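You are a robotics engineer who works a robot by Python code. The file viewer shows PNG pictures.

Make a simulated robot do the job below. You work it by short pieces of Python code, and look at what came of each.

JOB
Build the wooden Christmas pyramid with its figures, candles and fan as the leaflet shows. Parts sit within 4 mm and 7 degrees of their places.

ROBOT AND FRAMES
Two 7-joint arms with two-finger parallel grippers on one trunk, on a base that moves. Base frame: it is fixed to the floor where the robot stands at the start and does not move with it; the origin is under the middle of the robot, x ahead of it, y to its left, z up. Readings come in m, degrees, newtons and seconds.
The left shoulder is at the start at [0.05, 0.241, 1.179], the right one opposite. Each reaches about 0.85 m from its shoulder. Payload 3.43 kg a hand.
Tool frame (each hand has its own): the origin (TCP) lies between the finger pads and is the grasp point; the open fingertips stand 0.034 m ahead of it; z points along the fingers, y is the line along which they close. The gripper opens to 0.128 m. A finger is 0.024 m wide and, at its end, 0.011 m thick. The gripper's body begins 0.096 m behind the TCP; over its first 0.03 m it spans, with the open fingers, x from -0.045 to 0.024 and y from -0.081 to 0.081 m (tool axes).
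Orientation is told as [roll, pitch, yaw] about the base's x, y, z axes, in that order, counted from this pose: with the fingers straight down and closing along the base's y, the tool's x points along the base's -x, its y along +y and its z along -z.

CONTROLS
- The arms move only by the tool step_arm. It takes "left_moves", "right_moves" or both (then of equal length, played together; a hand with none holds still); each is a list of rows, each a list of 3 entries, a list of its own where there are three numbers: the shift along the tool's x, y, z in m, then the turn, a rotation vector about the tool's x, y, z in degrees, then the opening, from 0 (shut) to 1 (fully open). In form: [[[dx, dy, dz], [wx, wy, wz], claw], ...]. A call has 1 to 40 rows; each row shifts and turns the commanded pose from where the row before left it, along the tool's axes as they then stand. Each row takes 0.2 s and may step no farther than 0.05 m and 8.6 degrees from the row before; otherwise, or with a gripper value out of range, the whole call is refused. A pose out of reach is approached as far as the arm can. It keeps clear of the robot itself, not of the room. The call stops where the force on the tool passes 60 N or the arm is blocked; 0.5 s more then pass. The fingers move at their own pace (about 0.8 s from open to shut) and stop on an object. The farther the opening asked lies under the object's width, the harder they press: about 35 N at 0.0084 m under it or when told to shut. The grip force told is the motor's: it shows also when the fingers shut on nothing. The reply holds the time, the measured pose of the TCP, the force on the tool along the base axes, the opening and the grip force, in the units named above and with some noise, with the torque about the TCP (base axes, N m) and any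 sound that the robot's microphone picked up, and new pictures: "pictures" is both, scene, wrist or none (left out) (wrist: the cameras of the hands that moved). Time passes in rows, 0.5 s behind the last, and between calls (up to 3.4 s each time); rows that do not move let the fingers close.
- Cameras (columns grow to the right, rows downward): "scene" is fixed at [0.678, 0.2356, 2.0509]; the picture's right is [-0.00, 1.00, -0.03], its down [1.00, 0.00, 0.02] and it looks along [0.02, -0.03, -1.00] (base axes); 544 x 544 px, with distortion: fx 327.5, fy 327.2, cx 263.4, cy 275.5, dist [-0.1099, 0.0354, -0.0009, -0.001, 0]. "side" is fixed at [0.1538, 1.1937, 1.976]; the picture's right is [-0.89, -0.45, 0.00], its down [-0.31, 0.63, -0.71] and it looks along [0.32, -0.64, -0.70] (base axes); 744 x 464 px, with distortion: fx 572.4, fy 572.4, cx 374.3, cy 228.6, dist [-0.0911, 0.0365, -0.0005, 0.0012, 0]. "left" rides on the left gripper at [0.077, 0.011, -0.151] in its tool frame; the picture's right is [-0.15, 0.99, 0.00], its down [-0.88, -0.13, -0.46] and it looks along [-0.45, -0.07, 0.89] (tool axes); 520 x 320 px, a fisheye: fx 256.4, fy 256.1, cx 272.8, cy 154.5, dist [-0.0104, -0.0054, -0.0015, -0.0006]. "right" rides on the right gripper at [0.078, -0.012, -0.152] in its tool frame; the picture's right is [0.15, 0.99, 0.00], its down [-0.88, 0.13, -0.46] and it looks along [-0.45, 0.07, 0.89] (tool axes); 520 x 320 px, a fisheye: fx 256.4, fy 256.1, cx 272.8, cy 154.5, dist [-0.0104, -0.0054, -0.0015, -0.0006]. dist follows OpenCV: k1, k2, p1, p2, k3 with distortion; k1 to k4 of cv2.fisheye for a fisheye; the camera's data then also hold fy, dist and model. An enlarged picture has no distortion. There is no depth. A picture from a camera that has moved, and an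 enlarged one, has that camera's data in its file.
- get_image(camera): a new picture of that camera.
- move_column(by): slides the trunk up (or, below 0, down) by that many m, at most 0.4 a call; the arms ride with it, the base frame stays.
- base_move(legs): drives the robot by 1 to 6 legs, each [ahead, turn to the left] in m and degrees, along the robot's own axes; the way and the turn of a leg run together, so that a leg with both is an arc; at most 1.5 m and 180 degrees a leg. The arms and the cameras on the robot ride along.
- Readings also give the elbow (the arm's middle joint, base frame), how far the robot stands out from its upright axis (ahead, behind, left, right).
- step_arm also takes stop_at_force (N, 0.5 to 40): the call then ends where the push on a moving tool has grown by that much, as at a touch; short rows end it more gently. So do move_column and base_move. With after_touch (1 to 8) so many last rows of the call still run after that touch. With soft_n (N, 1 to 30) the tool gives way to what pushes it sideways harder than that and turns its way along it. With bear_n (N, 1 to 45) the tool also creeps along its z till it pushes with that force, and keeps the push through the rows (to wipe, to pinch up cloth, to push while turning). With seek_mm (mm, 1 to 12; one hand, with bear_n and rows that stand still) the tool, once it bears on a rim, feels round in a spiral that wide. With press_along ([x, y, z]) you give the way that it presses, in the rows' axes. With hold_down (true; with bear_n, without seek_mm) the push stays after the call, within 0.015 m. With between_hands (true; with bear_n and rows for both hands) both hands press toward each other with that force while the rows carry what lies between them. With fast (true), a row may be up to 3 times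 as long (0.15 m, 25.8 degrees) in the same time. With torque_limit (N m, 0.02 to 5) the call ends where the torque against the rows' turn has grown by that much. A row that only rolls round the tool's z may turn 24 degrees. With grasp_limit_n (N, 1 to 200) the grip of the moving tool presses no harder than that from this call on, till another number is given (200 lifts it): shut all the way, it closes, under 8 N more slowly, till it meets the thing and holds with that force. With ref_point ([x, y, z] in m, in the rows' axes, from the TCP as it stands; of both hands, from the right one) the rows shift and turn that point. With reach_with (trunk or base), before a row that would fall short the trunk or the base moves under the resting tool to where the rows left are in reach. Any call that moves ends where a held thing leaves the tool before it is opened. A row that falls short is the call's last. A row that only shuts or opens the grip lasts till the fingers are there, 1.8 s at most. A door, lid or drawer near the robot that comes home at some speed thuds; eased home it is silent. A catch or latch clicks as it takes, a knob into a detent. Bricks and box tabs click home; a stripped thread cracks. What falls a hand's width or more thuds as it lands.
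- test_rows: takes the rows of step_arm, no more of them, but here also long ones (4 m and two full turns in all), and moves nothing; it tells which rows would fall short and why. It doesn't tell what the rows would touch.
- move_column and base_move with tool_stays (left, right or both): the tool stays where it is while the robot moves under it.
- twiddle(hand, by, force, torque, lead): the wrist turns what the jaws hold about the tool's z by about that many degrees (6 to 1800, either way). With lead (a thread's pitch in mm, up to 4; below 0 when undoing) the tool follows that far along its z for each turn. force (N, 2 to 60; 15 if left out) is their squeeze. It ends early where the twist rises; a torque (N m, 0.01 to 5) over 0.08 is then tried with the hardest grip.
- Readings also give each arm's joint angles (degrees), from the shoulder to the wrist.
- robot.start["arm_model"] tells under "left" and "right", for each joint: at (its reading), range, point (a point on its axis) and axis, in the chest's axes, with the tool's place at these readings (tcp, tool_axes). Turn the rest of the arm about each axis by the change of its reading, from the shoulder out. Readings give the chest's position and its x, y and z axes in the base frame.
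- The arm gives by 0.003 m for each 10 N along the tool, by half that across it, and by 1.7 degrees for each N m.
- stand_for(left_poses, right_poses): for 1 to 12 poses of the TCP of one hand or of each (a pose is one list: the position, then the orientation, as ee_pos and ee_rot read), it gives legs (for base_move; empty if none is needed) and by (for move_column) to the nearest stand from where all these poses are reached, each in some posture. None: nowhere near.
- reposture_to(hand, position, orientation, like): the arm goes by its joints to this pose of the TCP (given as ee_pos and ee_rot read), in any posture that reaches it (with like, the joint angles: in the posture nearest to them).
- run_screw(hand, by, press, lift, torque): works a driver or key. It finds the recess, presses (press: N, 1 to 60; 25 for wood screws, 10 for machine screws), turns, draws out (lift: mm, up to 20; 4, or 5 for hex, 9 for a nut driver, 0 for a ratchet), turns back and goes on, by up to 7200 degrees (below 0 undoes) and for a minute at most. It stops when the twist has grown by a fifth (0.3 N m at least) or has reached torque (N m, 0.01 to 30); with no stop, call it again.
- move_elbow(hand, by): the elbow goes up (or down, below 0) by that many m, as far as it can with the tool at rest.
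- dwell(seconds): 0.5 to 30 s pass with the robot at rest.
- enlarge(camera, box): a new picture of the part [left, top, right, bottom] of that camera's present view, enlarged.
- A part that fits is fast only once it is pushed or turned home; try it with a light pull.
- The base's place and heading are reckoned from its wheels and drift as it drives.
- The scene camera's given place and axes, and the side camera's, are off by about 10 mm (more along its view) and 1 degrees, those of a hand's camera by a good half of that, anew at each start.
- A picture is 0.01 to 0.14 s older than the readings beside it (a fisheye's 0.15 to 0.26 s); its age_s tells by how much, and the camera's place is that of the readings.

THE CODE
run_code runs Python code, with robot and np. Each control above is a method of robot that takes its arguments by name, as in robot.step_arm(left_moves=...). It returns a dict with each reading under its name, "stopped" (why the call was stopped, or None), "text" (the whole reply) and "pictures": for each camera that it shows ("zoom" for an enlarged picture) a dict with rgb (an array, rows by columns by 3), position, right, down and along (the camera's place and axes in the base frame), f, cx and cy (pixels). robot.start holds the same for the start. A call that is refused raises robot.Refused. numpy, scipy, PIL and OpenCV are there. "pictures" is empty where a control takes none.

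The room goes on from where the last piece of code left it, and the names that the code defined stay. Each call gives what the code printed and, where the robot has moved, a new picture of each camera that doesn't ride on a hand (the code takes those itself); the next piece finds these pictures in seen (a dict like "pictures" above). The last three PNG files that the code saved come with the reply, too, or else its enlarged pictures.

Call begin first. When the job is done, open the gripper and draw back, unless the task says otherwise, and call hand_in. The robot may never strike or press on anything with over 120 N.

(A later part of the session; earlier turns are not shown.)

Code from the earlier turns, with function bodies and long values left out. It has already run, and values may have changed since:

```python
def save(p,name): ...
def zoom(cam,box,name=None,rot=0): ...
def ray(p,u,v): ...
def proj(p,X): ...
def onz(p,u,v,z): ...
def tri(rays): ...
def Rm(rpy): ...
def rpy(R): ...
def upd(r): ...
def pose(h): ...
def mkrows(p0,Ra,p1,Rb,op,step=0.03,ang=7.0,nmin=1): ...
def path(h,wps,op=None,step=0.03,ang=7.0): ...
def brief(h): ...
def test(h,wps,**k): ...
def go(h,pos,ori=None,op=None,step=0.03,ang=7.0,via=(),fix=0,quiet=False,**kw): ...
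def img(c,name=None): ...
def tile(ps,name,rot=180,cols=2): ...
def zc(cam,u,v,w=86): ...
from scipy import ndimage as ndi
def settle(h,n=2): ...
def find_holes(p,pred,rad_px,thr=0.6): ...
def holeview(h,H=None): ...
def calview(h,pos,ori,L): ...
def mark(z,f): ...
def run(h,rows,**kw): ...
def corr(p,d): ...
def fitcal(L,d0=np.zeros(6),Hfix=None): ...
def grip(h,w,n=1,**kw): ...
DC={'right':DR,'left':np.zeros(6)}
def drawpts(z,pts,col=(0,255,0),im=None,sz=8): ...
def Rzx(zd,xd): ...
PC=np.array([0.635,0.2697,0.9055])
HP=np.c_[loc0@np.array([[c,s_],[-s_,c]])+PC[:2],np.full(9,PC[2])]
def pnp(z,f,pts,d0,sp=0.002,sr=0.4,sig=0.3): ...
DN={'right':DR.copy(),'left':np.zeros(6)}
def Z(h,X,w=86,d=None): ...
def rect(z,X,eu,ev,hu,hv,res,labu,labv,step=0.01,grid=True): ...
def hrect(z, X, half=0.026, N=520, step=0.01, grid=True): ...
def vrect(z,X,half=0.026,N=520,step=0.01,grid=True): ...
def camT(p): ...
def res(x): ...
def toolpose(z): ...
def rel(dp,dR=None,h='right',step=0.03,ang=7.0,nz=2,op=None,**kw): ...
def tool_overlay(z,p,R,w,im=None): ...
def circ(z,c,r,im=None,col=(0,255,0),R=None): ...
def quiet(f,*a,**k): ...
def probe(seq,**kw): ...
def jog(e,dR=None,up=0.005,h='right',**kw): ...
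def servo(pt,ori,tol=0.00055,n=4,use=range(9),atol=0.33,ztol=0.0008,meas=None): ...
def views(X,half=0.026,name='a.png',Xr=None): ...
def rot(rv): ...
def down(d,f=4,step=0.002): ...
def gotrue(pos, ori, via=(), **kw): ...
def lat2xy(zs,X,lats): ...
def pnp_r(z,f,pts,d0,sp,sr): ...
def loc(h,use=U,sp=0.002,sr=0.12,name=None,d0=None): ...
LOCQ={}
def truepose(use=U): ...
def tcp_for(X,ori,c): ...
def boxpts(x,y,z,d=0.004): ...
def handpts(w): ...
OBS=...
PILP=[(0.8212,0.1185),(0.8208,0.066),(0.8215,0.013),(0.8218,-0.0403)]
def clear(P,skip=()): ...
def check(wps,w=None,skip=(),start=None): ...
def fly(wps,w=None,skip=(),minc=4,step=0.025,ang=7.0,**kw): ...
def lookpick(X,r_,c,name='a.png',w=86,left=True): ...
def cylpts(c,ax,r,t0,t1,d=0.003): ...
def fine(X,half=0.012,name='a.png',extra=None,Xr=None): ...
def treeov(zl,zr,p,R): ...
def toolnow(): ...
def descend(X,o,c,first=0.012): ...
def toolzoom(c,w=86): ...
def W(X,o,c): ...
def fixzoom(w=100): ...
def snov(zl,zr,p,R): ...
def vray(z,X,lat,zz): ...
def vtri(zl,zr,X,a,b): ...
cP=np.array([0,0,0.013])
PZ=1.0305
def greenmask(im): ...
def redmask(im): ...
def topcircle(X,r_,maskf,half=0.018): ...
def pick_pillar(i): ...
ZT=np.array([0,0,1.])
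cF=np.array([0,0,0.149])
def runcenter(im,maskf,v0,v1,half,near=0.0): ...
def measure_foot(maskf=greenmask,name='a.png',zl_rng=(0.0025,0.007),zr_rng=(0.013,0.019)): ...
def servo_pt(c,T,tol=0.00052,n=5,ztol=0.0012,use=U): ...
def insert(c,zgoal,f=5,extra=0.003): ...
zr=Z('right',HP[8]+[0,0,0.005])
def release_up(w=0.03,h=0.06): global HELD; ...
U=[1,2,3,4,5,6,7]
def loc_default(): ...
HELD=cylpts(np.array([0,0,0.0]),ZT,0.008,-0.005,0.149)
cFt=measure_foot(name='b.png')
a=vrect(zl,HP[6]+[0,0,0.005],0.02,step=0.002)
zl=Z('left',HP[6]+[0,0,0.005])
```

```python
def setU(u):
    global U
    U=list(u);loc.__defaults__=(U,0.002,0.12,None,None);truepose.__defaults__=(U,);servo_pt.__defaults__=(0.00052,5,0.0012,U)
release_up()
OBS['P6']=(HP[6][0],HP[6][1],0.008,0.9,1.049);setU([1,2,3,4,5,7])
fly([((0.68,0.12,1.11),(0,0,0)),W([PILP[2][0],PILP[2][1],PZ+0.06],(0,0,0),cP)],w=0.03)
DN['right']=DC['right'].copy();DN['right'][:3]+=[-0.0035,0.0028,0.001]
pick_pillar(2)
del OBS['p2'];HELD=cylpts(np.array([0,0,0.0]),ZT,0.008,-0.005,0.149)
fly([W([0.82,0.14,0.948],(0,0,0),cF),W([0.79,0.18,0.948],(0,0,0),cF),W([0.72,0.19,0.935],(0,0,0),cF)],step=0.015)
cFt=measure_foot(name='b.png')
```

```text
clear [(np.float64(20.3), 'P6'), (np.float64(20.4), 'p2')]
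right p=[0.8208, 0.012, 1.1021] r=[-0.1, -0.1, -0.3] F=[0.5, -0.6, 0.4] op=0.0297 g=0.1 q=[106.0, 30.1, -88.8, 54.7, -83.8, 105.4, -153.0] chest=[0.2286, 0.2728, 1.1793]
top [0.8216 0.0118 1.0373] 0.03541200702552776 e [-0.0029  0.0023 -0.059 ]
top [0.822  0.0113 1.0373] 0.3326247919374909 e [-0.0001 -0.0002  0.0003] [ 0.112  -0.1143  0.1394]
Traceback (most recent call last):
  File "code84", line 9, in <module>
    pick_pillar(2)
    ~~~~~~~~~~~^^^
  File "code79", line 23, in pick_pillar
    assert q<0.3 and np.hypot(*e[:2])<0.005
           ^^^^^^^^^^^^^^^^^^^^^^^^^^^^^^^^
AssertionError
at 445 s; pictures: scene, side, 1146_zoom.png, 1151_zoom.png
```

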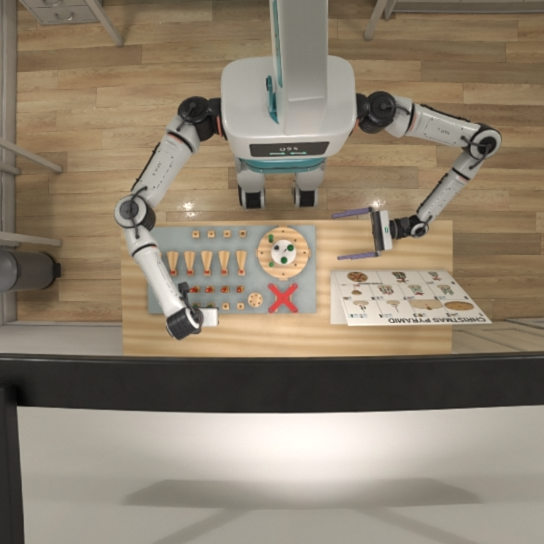

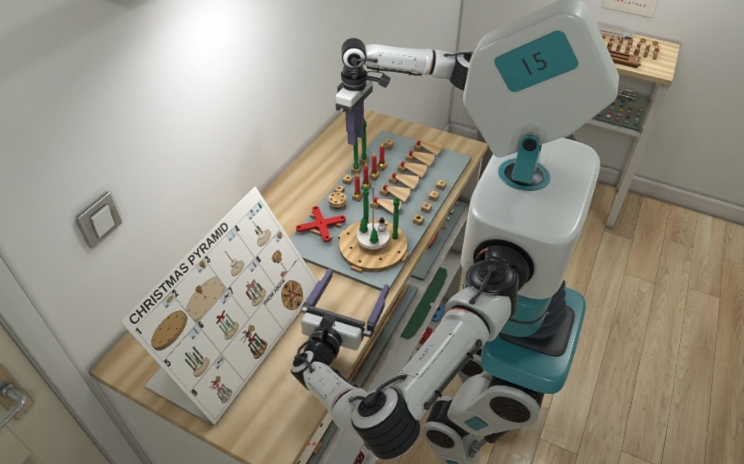

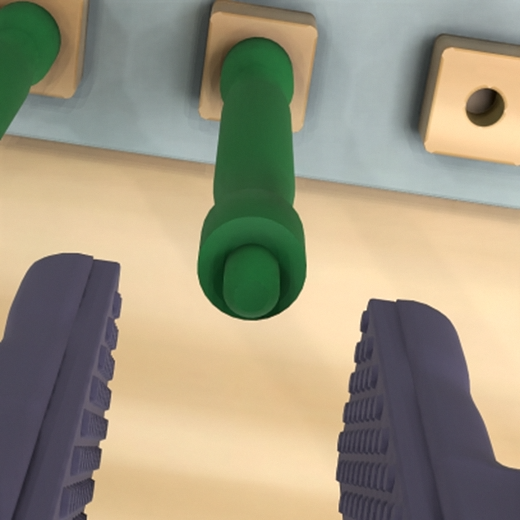

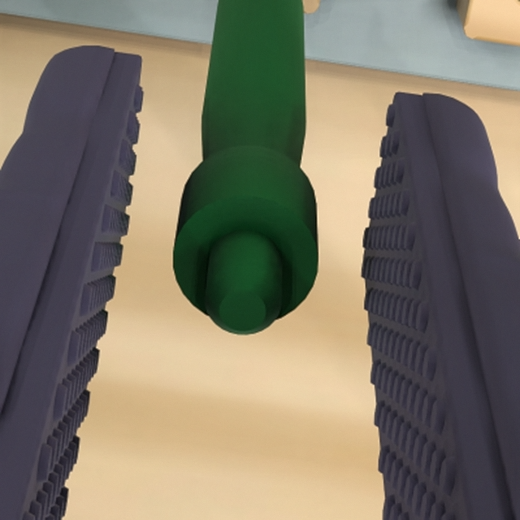

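```python
def grab_lift(f=25,h=0.035):
    grip('right',0.0,1,grasp_limit_n=f);settle('right',3);print(brief('right'))
    r=rel([0,0,0.018],step=0.002,nz=0,stop_at_force=8);print(brief('right'))
    if r['stopped']: raise RuntimeError('stuck')
    rel([0,0,h],step=0.01,nz=2)
def pick_pillar(i):
    o=(0,0,0);X=np.array([PILP[i][0],PILP[i][1],1.0373])
    P,zr,im0,q=topcircle(X,0.008,greenmask);p,R=toolpose(zr);e=tcp_for([P[0],P[1],PZ],o,cP)-p;print('top',P,q,'e',e)
    assert q<0.3 and np.hypot(*e[:2])<0.008
    rel([e[0],e[1],0],Rm(o)@R.T,nz=1)
    r=rel([0,0,e[2]],step=0.01,nz=0,stop_at_force=4);assert not r['stopped'];settle('right',3)
    for k in range(3):
        P,zr,im1,q=topcircle(X,0.008,greenmask);p,R=toolpose(zr);e=tcp_for([P[0],P[1],PZ],o,cP)-p;print('top',P,q,'e',e,rpy(R))
        assert q<0.45 and np.hypot(*e[:2])<0.005
        if abs(e[1])<0.0007 and abs(e[0])<0.0015: break
        rel([e[0],e[1],0],nz=3)
    grab_lift();tile([im0,im1],'a.png')
grab_lift()
del OBS['p2'];HELD=cylpts(np.array([0,0,0.0]),ZT,0.008,-0.005,0.149)
fly([W([0.82,0.14,0.948],(0,0,0),cF),W([0.79,0.18,0.948],(0,0,0),cF),W([0.72,0.19,0.935],(0,0,0),cF)],step=0.015)
cFt=measure_foot(name='b.png')
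```

```text
right p=[0.8188, 0.0139, 1.0441] r=[0.0, -0.1, 0.3] F=[0.0, 0.0, 0.2] op=0.0147 g=20.4 q=[101.6, 33.4, -91.6, 61.8, -83.7, 98.7, -150.3] chest=[0.2291, 0.2731, 1.1786]
right p=[0.8185, 0.0148, 1.0632] r=[0.1, -0.1, 0.3] F=[-1.4, -0.9, -0.5] op=0.0147 g=20.7 q=[103.3, 32.5, -91.0, 59.9, -83.3, 100.8, -151.1] chest=[0.2291, 0.2732, 1.1786]
clear [(np.float64(28.5), 'hub'), (np.float64(28.0), 'hub'), (np.float64(23.3), 'hub')]
right p=[0.7211, 0.1913, 1.0838] r=[-0.1, 0.4, 0.1] F=[-0.6, -0.2, -0.3] op=0.0147 g=20.8 q=[106.0, 22.2, -87.4, 81.6, -76.2, 100.8, -117.9] chest=[0.2275, 0.2724, 1.1791]
loc right: n=5 rms=0.06px d=[-0.9  2.  -0. ] [-0.06  0.05 -0.14]
lat 0.11538461538461539 7.384615384615385 -0.3461538461538462 16.307692307692307 d [-0.2519  0.3259]
foot in tool [  0.2506   0.3269 149.0004]
at 456 s; pictures: scene, side, b.png
```

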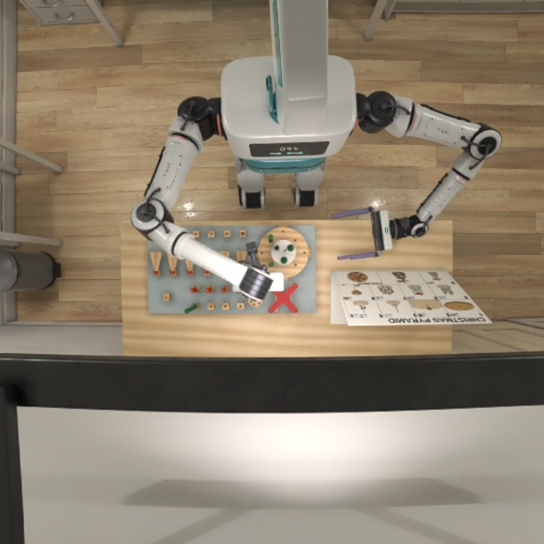

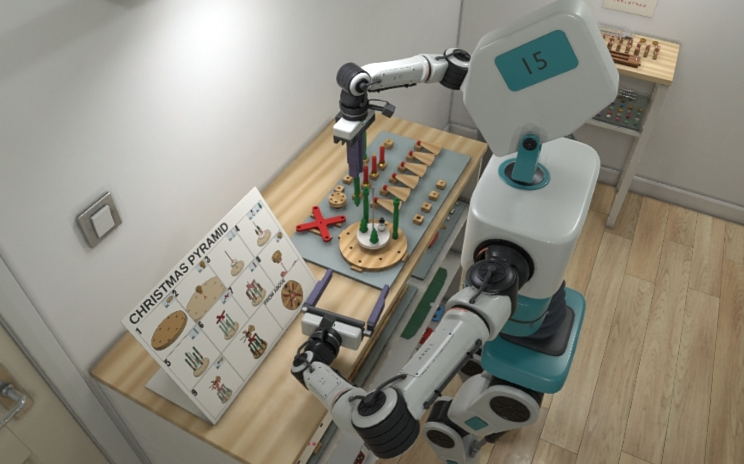

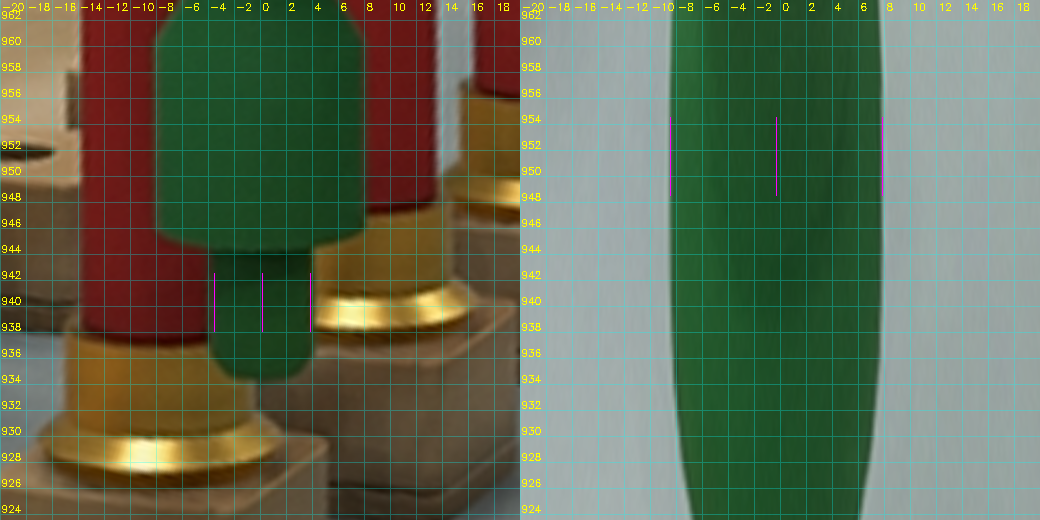

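```python
cFt[2]=0.1497
fly([W([0.725,0.25,0.935],(0,0,0),cFt),W([0.70,0.335,0.93],(0,0,0),cFt),W([0.61,0.345,0.93],(0,0,0),cFt),W(HP[4]+[0,0,0.012],(0,0,0),cFt)],step=0.015,skip=('plate',))
servo_pt(cFt,HP[4]+[0,0,0.003])
quiet(loc,'left');print(LOCQ);zl=Z('left',HP[4]+[0,0,0.005]);a=vrect(zl,HP[4]+[0,0,0.005],0.02,step=0.002)
zr=Z('right',HP[4]+[0,0,0.005]);tile([a,hrect(zr,HP[4],0.02,step=0.002)],'a.png')
```

```text
clear [(np.float64(23.7), 'P8'), (np.float64(25.6), 'cross'), (np.float64(20.8), 'disc'), (np.float64(9.4), 'disc')]
right p=[0.5933, 0.312, 1.0658] r=[0.0, -0.2, 0.1] F=[-0.3, 0.0, 0.1] op=0.0147 g=20.7 q=[106.4, 8.3, -85.0, 97.1, -73.1, 95.2, -88.7] chest=[0.2302, 0.2719, 1.1802]
  err mm [-1.46 -0.96 -8.77] rpy [ 0.01 -0.22  0.11] 1 0.0
  err mm [ 0.24 -0.1   0.6 ] rpy [-0.05 -0.27 -0.02] 1 0.01
{'left': (4, 0.013161817928322115), 'right': (1, 0.006908398397865395)}
at 462 s; pictures: scene, side, a.png
```

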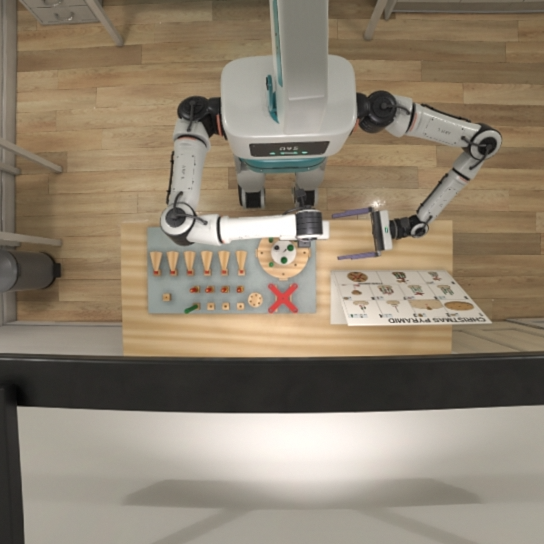

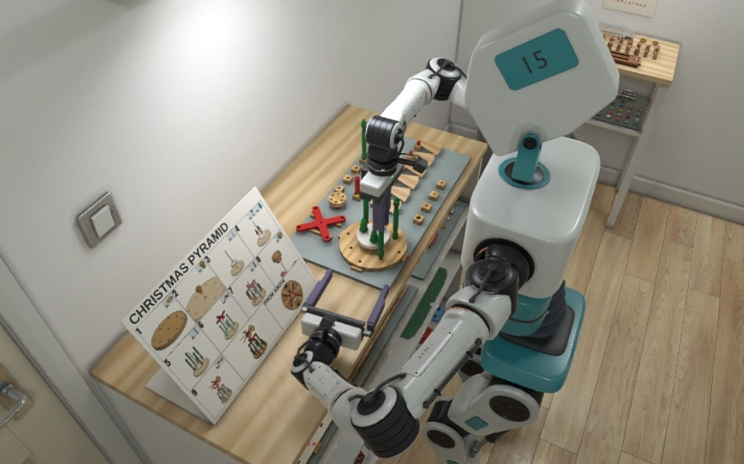

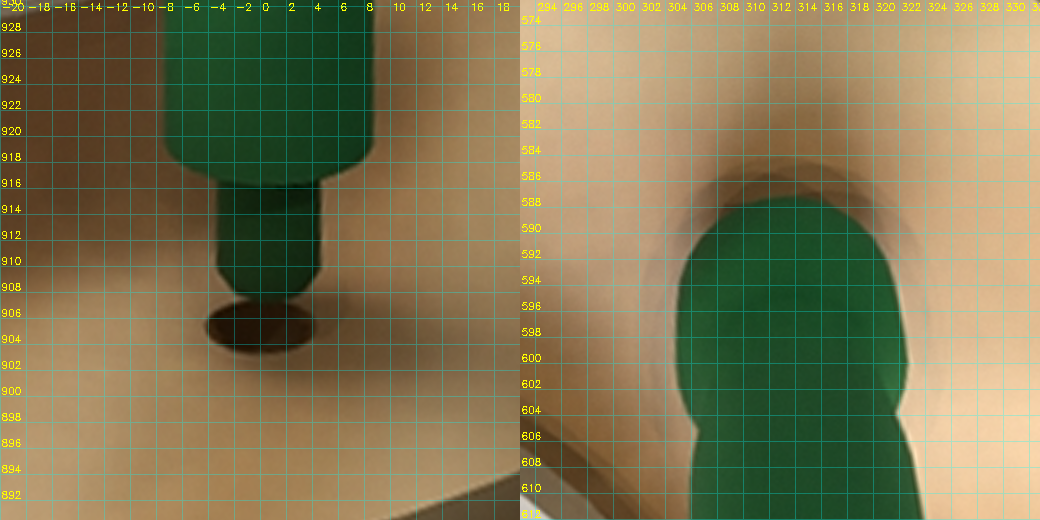

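```python
rel([0.0007,0,0],nz=3)
loc('right',name='b.png');p,R=toolnow();print((HP[4]-p-R@cFt)*1000)
zl=Z('left',HP[4]+[0,0,0.005]);a=vrect(zl,HP[4]+[0,0,0.005],0.02,step=0.002);save(a,'a.png')
```

```text
loc right: n=1 rms=0.00px d=[ 0.6 -0.4 -0.1] [0.01 0.01 0.01]
[-0.1826 -0.0254 -3.256 ]
at 463 s; pictures: scene, side, b.png, a.png
```

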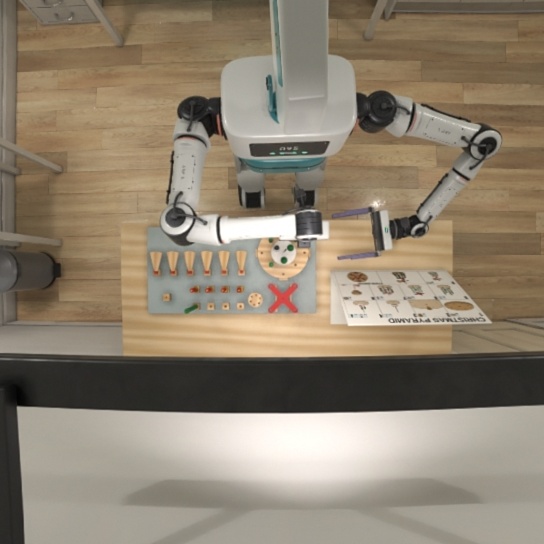

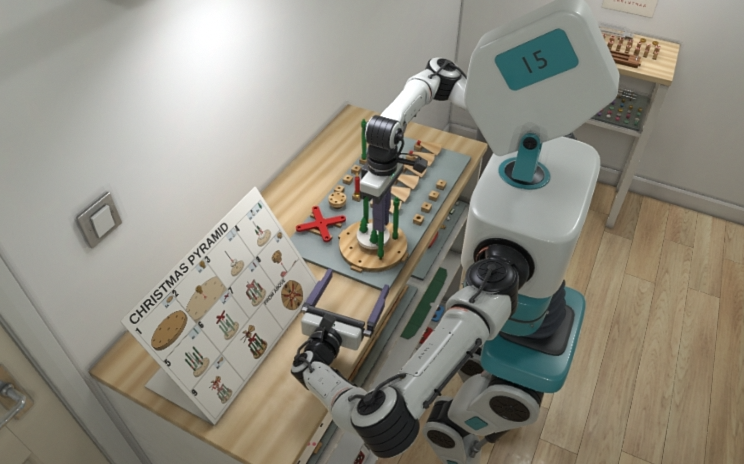

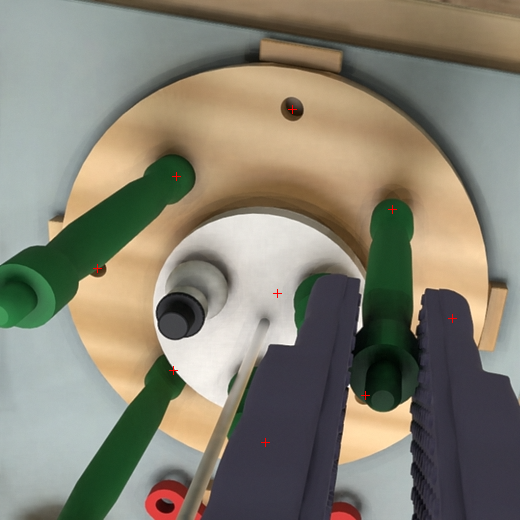

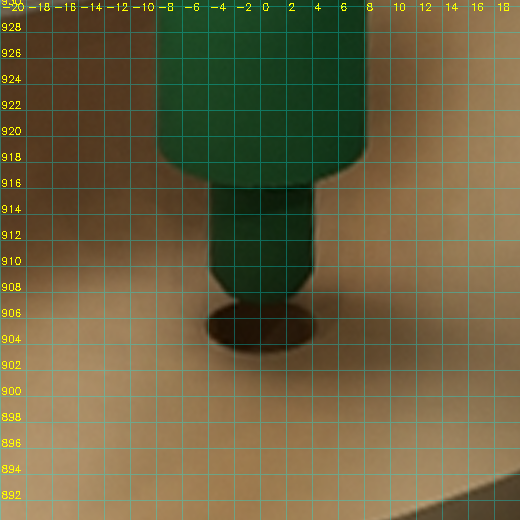

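```python
g=insert(cFt,0.9055-0.011)
zl=Z('left',HP[4]+[0,0,0.005]);save(vrect(zl,HP[4]+[0,0,0.005],0.02,step=0.002),'a.png')
```

```text
right p=[0.591, 0.3111, 1.0428] r=[0.0, -0.3, 0.2] F=[0.7, -0.3, 3.3] op=0.0147 g=20.6 q=[104.3, 8.8, -86.7, 99.4, -75.5, 93.1, -87.6] chest=[0.23, 0.2719, 1.1802] [0.0, -0.06, -0.01]
tip at [0.5925 0.3125 0.8944] left to go mm -0.1
at 467 s; pictures: scene, side, a.png
```

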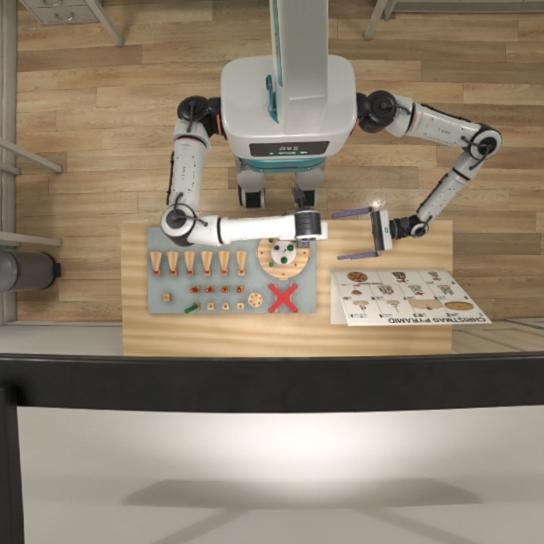

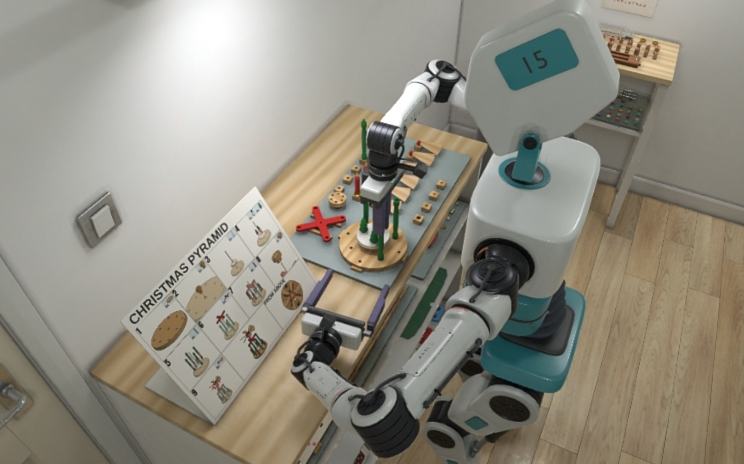

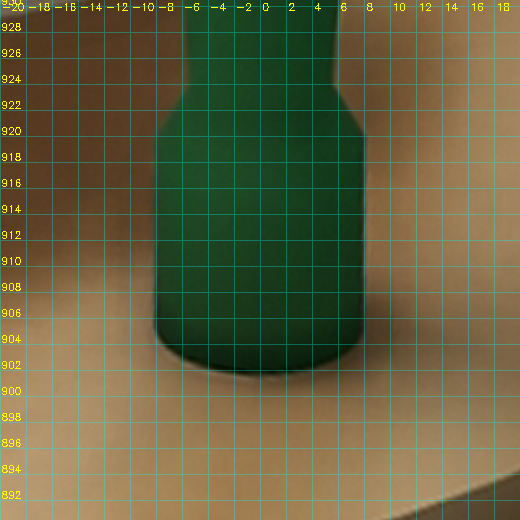

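```python
release_up()
OBS['P4']=(HP[4][0],HP[4][1],0.008,0.9,1.049);setU([1,2,3,5,7])
fly([((0.575,0.25,1.115),(0,0,0)),((0.62,0.15,1.115),(0,0,0)),W([PILP[3][0],PILP[3][1],PZ+0.06],(0,0,0),cP)],w=0.03)
DN['right']=DC['right'].copy();DN['right'][:3]+=[-0.004,0.0028,0.001]
pick_pillar(3)
del OBS['p3'];HELD=cylpts(np.array([0,0,0.0]),ZT,0.008,-0.005,0.149)
fly([W([0.82,0.14,0.948],(0,0,0),cF),W([0.79,0.18,0.948],(0,0,0),cF),W([0.72,0.19,0.935],(0,0,0),cF)],step=0.015)
cFt=measure_foot(name='b.png')
```

```text
clear [(np.float64(18.0), 'P4'), (np.float64(31.5), 'P6'), (np.float64(20.4), 'p3')]
right p=[0.8171, -0.0415, 1.103] r=[-0.1, 0.0, -0.4] F=[-0.3, -0.9, 0.0] op=0.0295 g=0.0 q=[107.1, 35.2, -91.1, 53.9, -83.8, 105.4, -159.1] chest=[0.2302, 0.2719, 1.1803]
top [ 0.8216 -0.0402  1.0373] 0.030342804377311752 e [ 0.0002  0.0042 -0.0606]
top [ 0.8216 -0.0395  1.0373] 0.280215048046887 e [-0.0012  0.0002  0.    ] [0.0025 0.0996 0.1388]
right p=[0.819, -0.0377, 1.0428] r=[-0.2, 0.0, 0.1] F=[-0.1, 0.2, -0.4] op=0.015 g=20.9 q=[102.3, 37.7, -93.7, 59.5, -83.6, 98.3, -157.0] chest=[0.2302, 0.2719, 1.1801]
right p=[0.819, -0.0386, 1.0592] r=[-0.2, 0.0, 0.1] F=[0.2, -0.1, -0.2] op=0.015 g=20.8 q=[103.8, 37.1, -93.3, 58.2, -83.3, 100.2, -157.5] chest=[0.2302, 0.2719, 1.1801]
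clear [(np.float64(28.5), 'hub'), (np.float64(28.0), 'hub'), (np.float64(23.3), 'hub')]
right p=[0.7193, 0.1902, 1.0845] r=[0.3, -0.1, 0.2] F=[-0.2, -0.2, -0.7] op=0.015 g=20.6 q=[106.4, 22.9, -88.3, 82.9, -75.6, 99.5, -117.5] chest=[0.2286, 0.2723, 1.1812]
loc right: n=3 rms=0.07px d=[-0.3  1.4 -0.7] [-0.02  0.07 -0.13]
lat 1.3076923076923077 7.461538461538463 -0.46153846153846156 16.53846153846154 d [-1.5204  0.2998]
foot in tool [  1.5193   0.3051 149.0003]
at 490 s; pictures: scene, side, a.png, b.png
```

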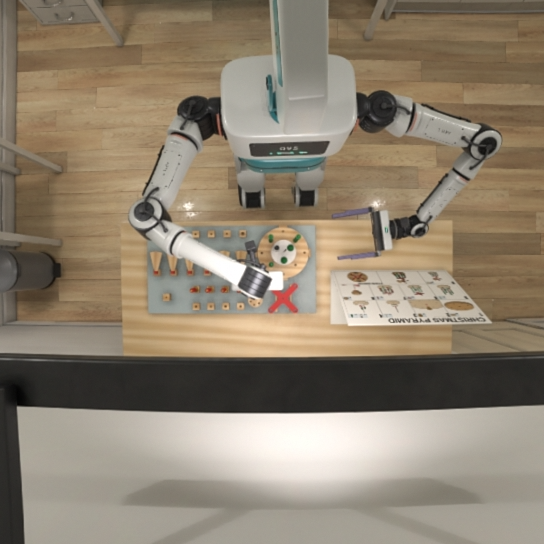

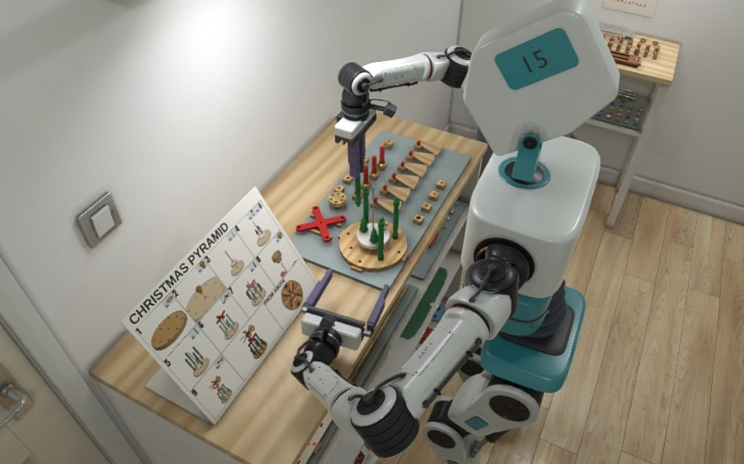

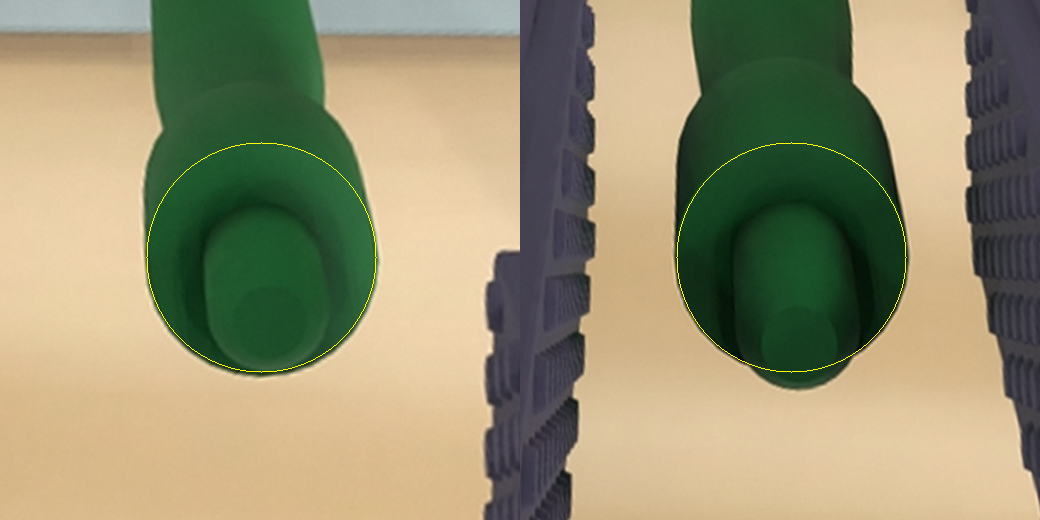

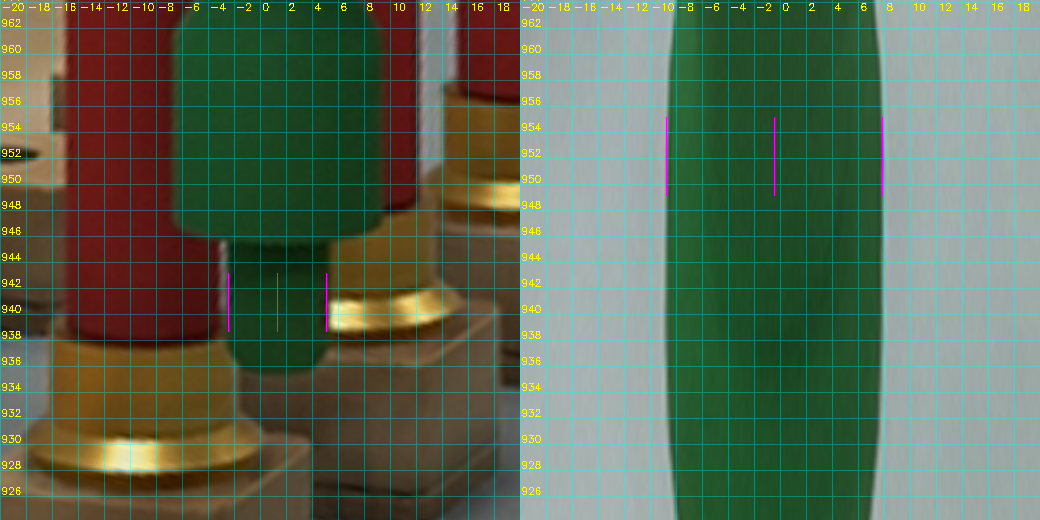

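```python
cFt[2]=0.1492
fly([W([0.725,0.25,0.935],(0,0,0),cFt),W([0.70,0.315,0.93],(0,0,0),cFt),W(HP[2]+[0,0,0.012],(0,0,0),cFt)],step=0.015,skip=('plate',))
e=servo_pt(cFt,HP[2]+[0,0,0.003])
quiet(loc,'left');print(LOCQ);zl=Z('left',HP[2]+[0,0,0.005]);a=vrect(zl,HP[2]+[0,0,0.005],0.02,step=0.002)
save(a,'a.png')
```

```text
clear [(np.float64(23.0), 'P8'), (np.float64(24.8), 'cross'), (np.float64(10.7), 'disc')]
right p=[0.6809, 0.3126, 1.0673] r=[0.2, 0.0, -0.4] F=[0.3, 0.2, 0.3] op=0.015 g=20.1 q=[106.8, 5.4, -89.2, 77.5, -74.1, 95.6, -105.4] chest=[0.2295, 0.273, 1.1779]
  err mm [ -2.86  -1.96 -10.85] rpy [ 0.26  0.01 -0.26] 4 0.15
  err mm [0.68 0.47 0.67] rpy [ 0.24 -0.08 -0.28] 3 0.07
  err mm [-0.59  0.47  0.42] rpy [ 0.29 -0.1  -0.25] 3 0.05
  err mm [0.2  0.42 0.76] rpy [ 0.23 -0.04 -0.29] 3 0.08
{'left': (3, 0.022395329009599733), 'right': (3, 0.08495439831883955)}
at 496 s; pictures: scene, side, a.png
```

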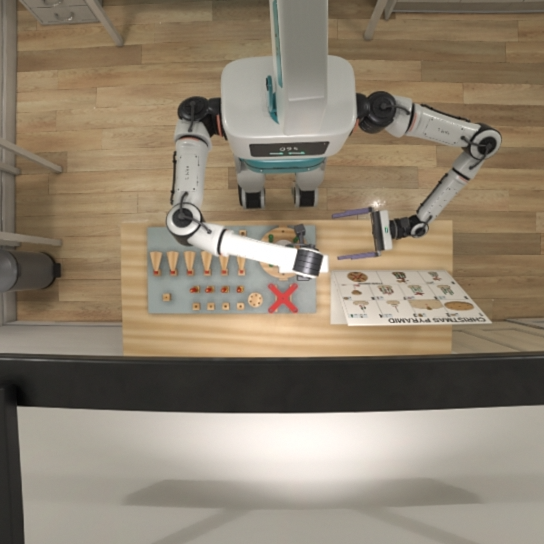

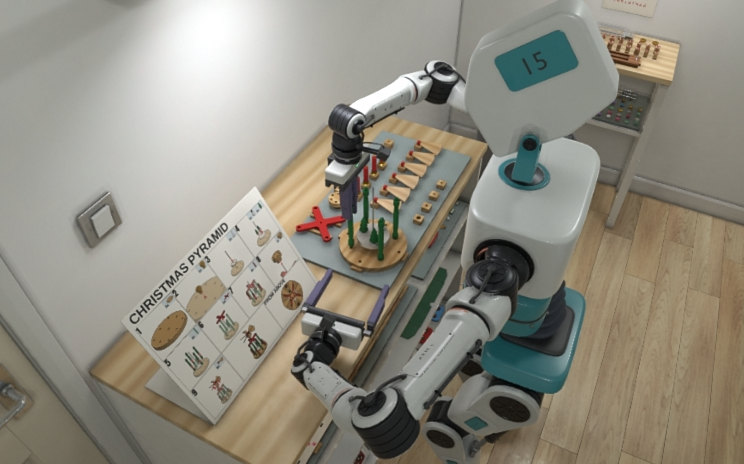

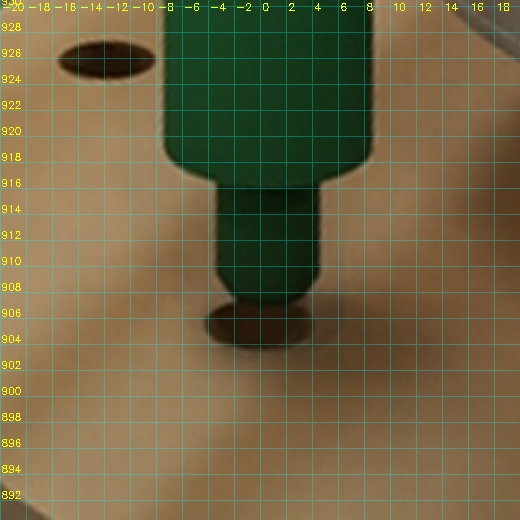

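```python
g=insert(cFt,0.9055-0.011,f=6)
zl=Z('left',HP[2]+[0,0,0.005]);save(vrect(zl,HP[2]+[0,0,0.005],0.02,step=0.002),'a.png')
```

```text
>> stopped in row 11 (right hand): the force on the tool changed by as much as was asked; the commanded pose now lies on the row's line, as far along as the tool got
STOPPED stopped in row 11 (right hand): the force on the tool changed by as much as was asked; the commanded pose now lies on the row's line, as far along as the tool got
right p=[0.6784, 0.3098, 1.0437] r=[0.2, -0.1, -0.3] F=[-0.2, 2.2, 0.0] op=0.015 g=20.8 q=[104.6, 6.5, -90.5, 80.5, -75.9, 93.2, -104.0] chest=[0.2295, 0.2731, 1.1779] [0.16, 0.02, -0.04]
tip at [0.6781 0.3123 0.8941] left to go mm -0.4
at 500 s; pictures: scene, side, a.png
```

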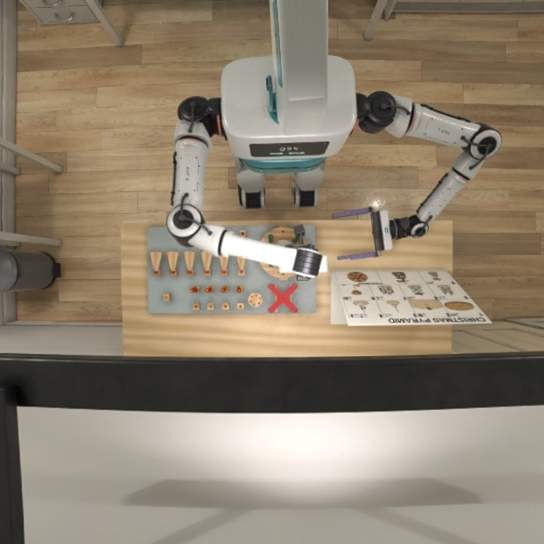

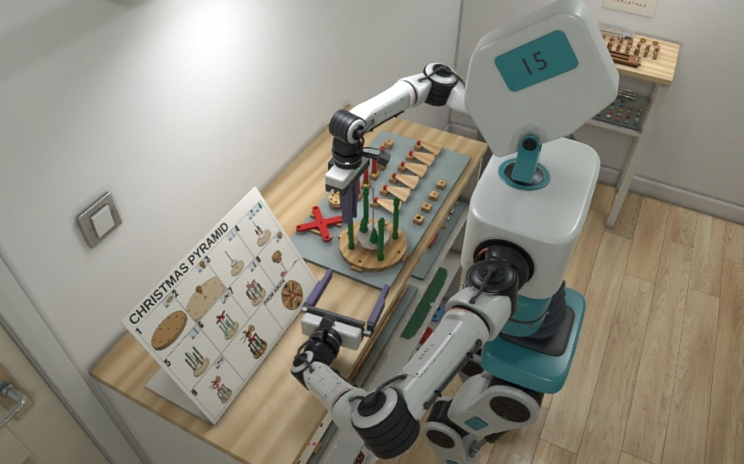

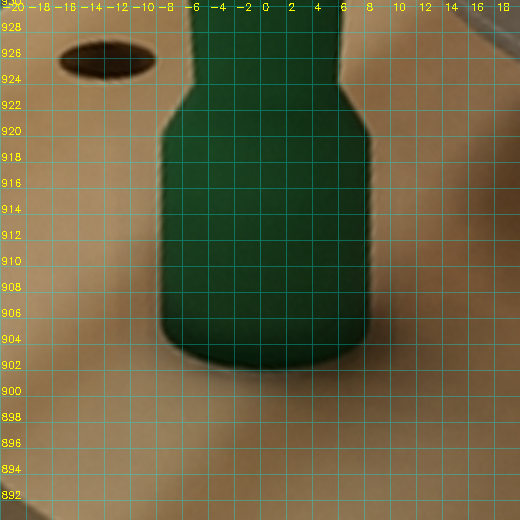

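```python
release_up()
OBS['P2']=(HP[2][0],HP[2][1],0.008,0.9,1.049);setU([1,3,5,7])
RL2=Rzx((0.13,-1,0.0),(0,0,1))
go('left',(0.585,0.47,1.015),RL2);settle('left',3)
fly([((0.70,0.30,1.16),(0,0,0)),((0.685,0.27,1.19),(0,0,0))],w=0.1)
loc('left',name='b.png',sr=0.15);loc('right')
zr=Z('right',[PC[0],PC[1],1.0],210)
zl=Z('left',[PC[0],PC[1],1.05],120)
tile([hrect(zr,[PC[0],PC[1],1.0483],0.06,step=0.005),vrect(zl,[PC[0],PC[1],1.06],0.07,step=0.005)],'a.png')
```

```text
left p=[0.5825, 0.468, 1.0142] r=[119.5, 89.9, -143.2] F=[-0.9, 0.0, -0.3] op=0.128 g=0.0 q=[83.0, 83.1, -114.8, 112.1, 7.4, 56.6, -125.2] chest=[0.2295, 0.2731, 1.1779]
clear [(np.float64(22.5), 'P8'), (np.float64(55.8), 'shaft')]
right p=[0.6845, 0.2701, 1.192] r=[0.2, 0.1, 0.2] F=[0.7, -0.7, 0.0] op=0.1002 g=0.1 q=[121.4, 7.7, -89.8, 67.7, -62.0, 105.0, -115.0] chest=[0.2295, 0.273, 1.1778]
loc left: n=3 rms=0.07px d=[-0.7  1.6 -0.3] [0.03 0.03 0.08]
loc right: n=4 rms=0.11px d=[ 1.   1.2 -1.6] [ 0.    0.1  -0.15]
at 506 s; pictures: scene, side, b.png, a.png
```

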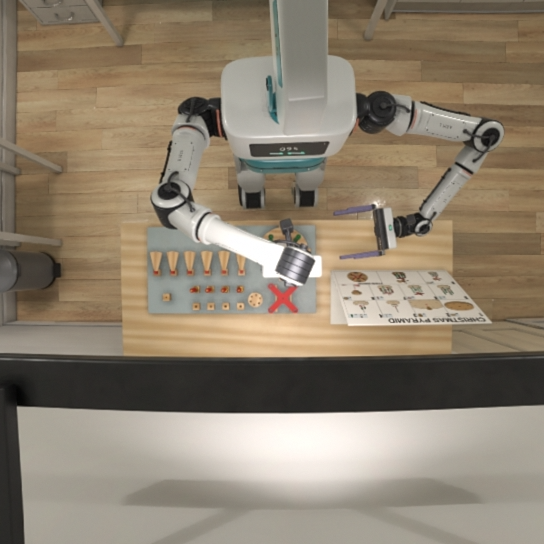

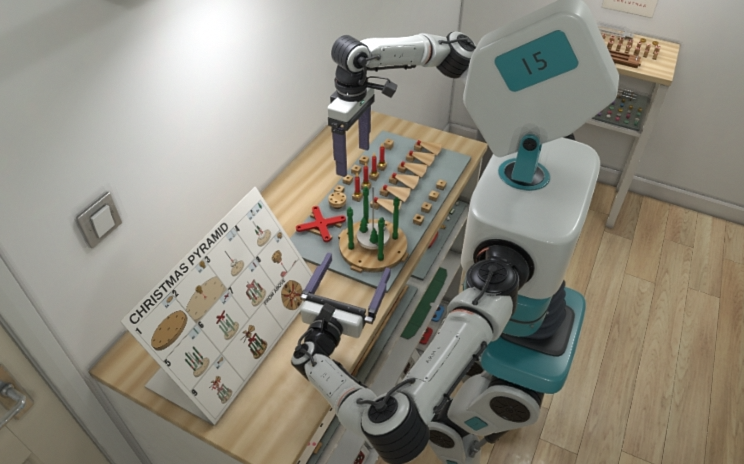

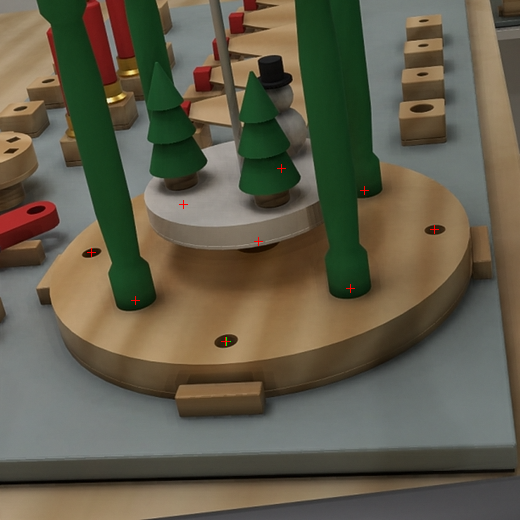

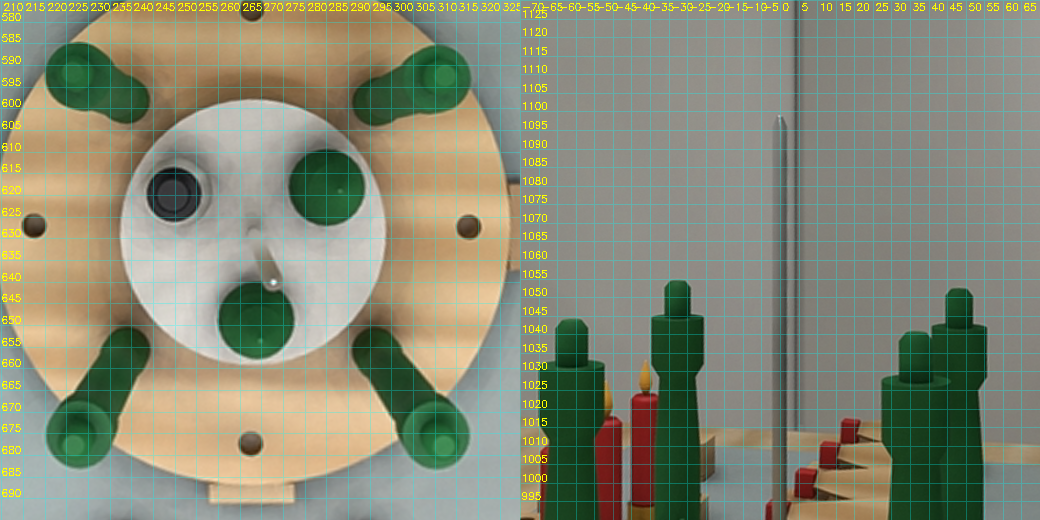

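```python
DC['left']=DN['left'].copy()
CR=np.array([0.7947,0.2677,0.908]);o=(0,0,-90)
fly([((0.76,0.25,1.15),(0,0,-60)),((CR[0],CR[1],1.08),o),((CR[0],CR[1],0.985),o)],w=0.068)
loc('right',name='b.png');loc('left')
zr=Z('right',CR,200);zl=Z('left',CR,140)
tile([hrect(zr,CR,0.06,step=0.005),vrect(zl,CR,0.04,step=0.005)],'a.png');print(toolpose(zr)[0])
```

```text
clear [(np.float64(68.2), 'P8'), (np.float64(45.5), 'P8'), (np.float64(42.5), 'cross')]
right p=[0.7962, 0.2675, 0.9834] r=[0.1, 0.0, -89.8] F=[-1.4, -0.2, 0.0] op=0.068 g=0.0 q=[104.1, 0.5, -110.6, 52.4, -66.4, 83.1, -41.3] chest=[0.2291, 0.2738, 1.1785]
loc right: n=2 rms=0.08px d=[ 2.3 -0.7  0.2] [ 0.02  0.03 -0.02]
loc left: n=3 rms=0.03px d=[-0.1  0.1 -0.1] [0.02 0.01 0.  ]
[0.7992 0.2693 0.9834]
at 511 s; pictures: scene, side, b.png, a.png
```

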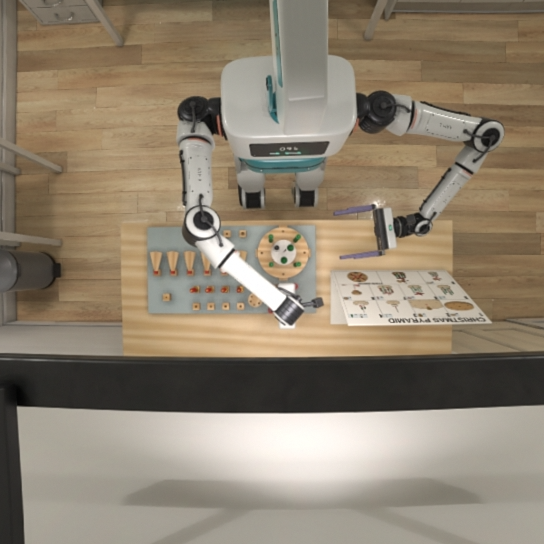

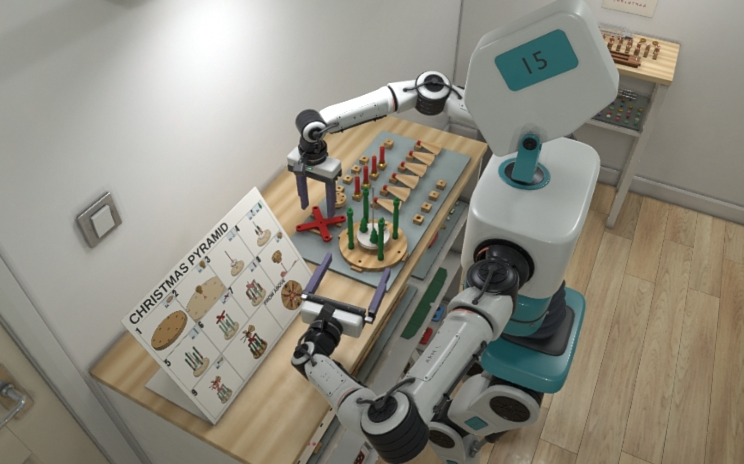

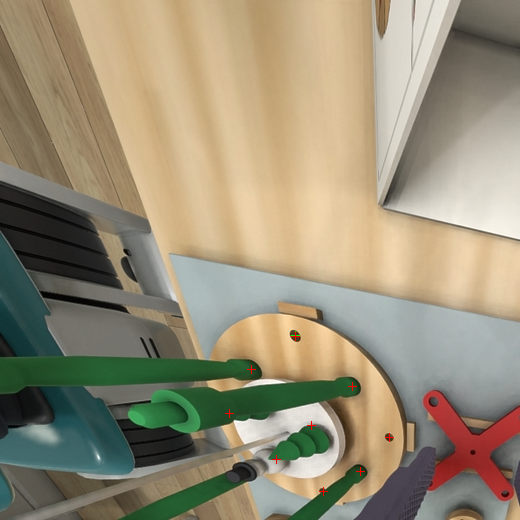

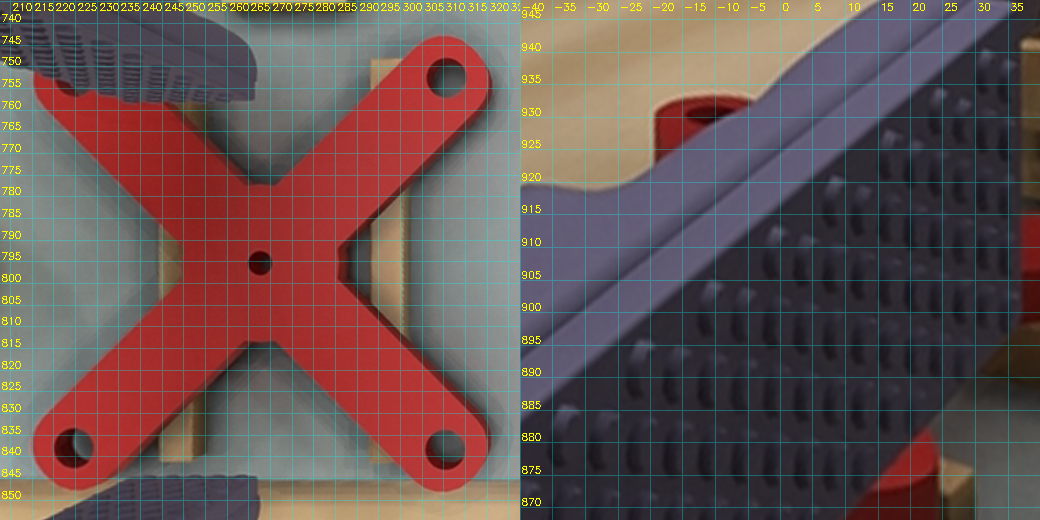

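```python
CR=np.array([0.7955,0.2676,0.9077]);o=(0,0,-90.15);cC=np.array([0,0,0.0215])
descend(CR,o,cC,first=0.02)
def findred_holes(z,pts,rads,zpl):
    # centres of the round holes in the red cross, on its top plane
    out=[]
    for P,r_ in zip(pts,rads):
        im=hrect(z,[P[0],P[1],zpl],0.009,N=260,grid=False);res=0.018/260
        a=im.astype(float);ring=a[redmask(im)];
        if len(ring)<2000: out.append(None);continue
        med=np.median(ring,0);m=~(redmask(im)&(a[...,0]>0.72*med[0]))
        m=ndi.binary_opening(m,iterations=2);lab,n=ndi.label(m);best=None
        for k in range(1,n+1):
            mm=ndi.binary_fill_holes(lab==k);A=mm.sum()*res**2
            if 0.7<A/(np.pi*r_**2)<1.35 and not(mm[0].any() or mm[-1].any() or mm[:,0].any() or mm[:,-1].any()):
                v,u=ndi.center_of_mass(mm);best=np.array([P[0]+(v-130)*res,P[1]+(u-130)*res,zpl])
        out.append(best)
    return out
zr=Z('right',CR,220);p,R=toolpose(zr);print(p+R@cC,rpy(R))
pts=[CR]+[CR+[a*0.043,b*0.043,0] for a,b in((1,1),(-1,1),(-1,-1),(1,-1))]
print(findred_holes(zr,pts,[0.0026]+[0.0045]*4,CR[2]))
save(tool_overlay(zr,p,R,0.068,drawpts(zr,[p+R@cC])),'a.png')
```

```text
e [-0.0037 -0.0017 -0.0542]
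e [ 0.0031 -0.0009 -0.0198]
right p=[0.7926, 0.2667, 0.9287] r=[0.1, -0.1, -90.5] F=[0.7, 0.3, 0.2] op=0.068 g=0.1 q=[99.5, 1.4, -112.5, 55.4, -69.2, 77.6, -38.5] chest=[0.2291, 0.2738, 1.1785]
[0.7935 0.2682 0.9071] [  0.1538  -0.0655 -90.4806]
[array([0.7948, 0.2671, 0.9077]), array([0.8382, 0.31  , 0.9077]), array([0.7519, 0.3104, 0.9077]), None, array([0.8378, 0.2239, 0.9077])]
at 517 s; pictures: scene, side, a.png
```

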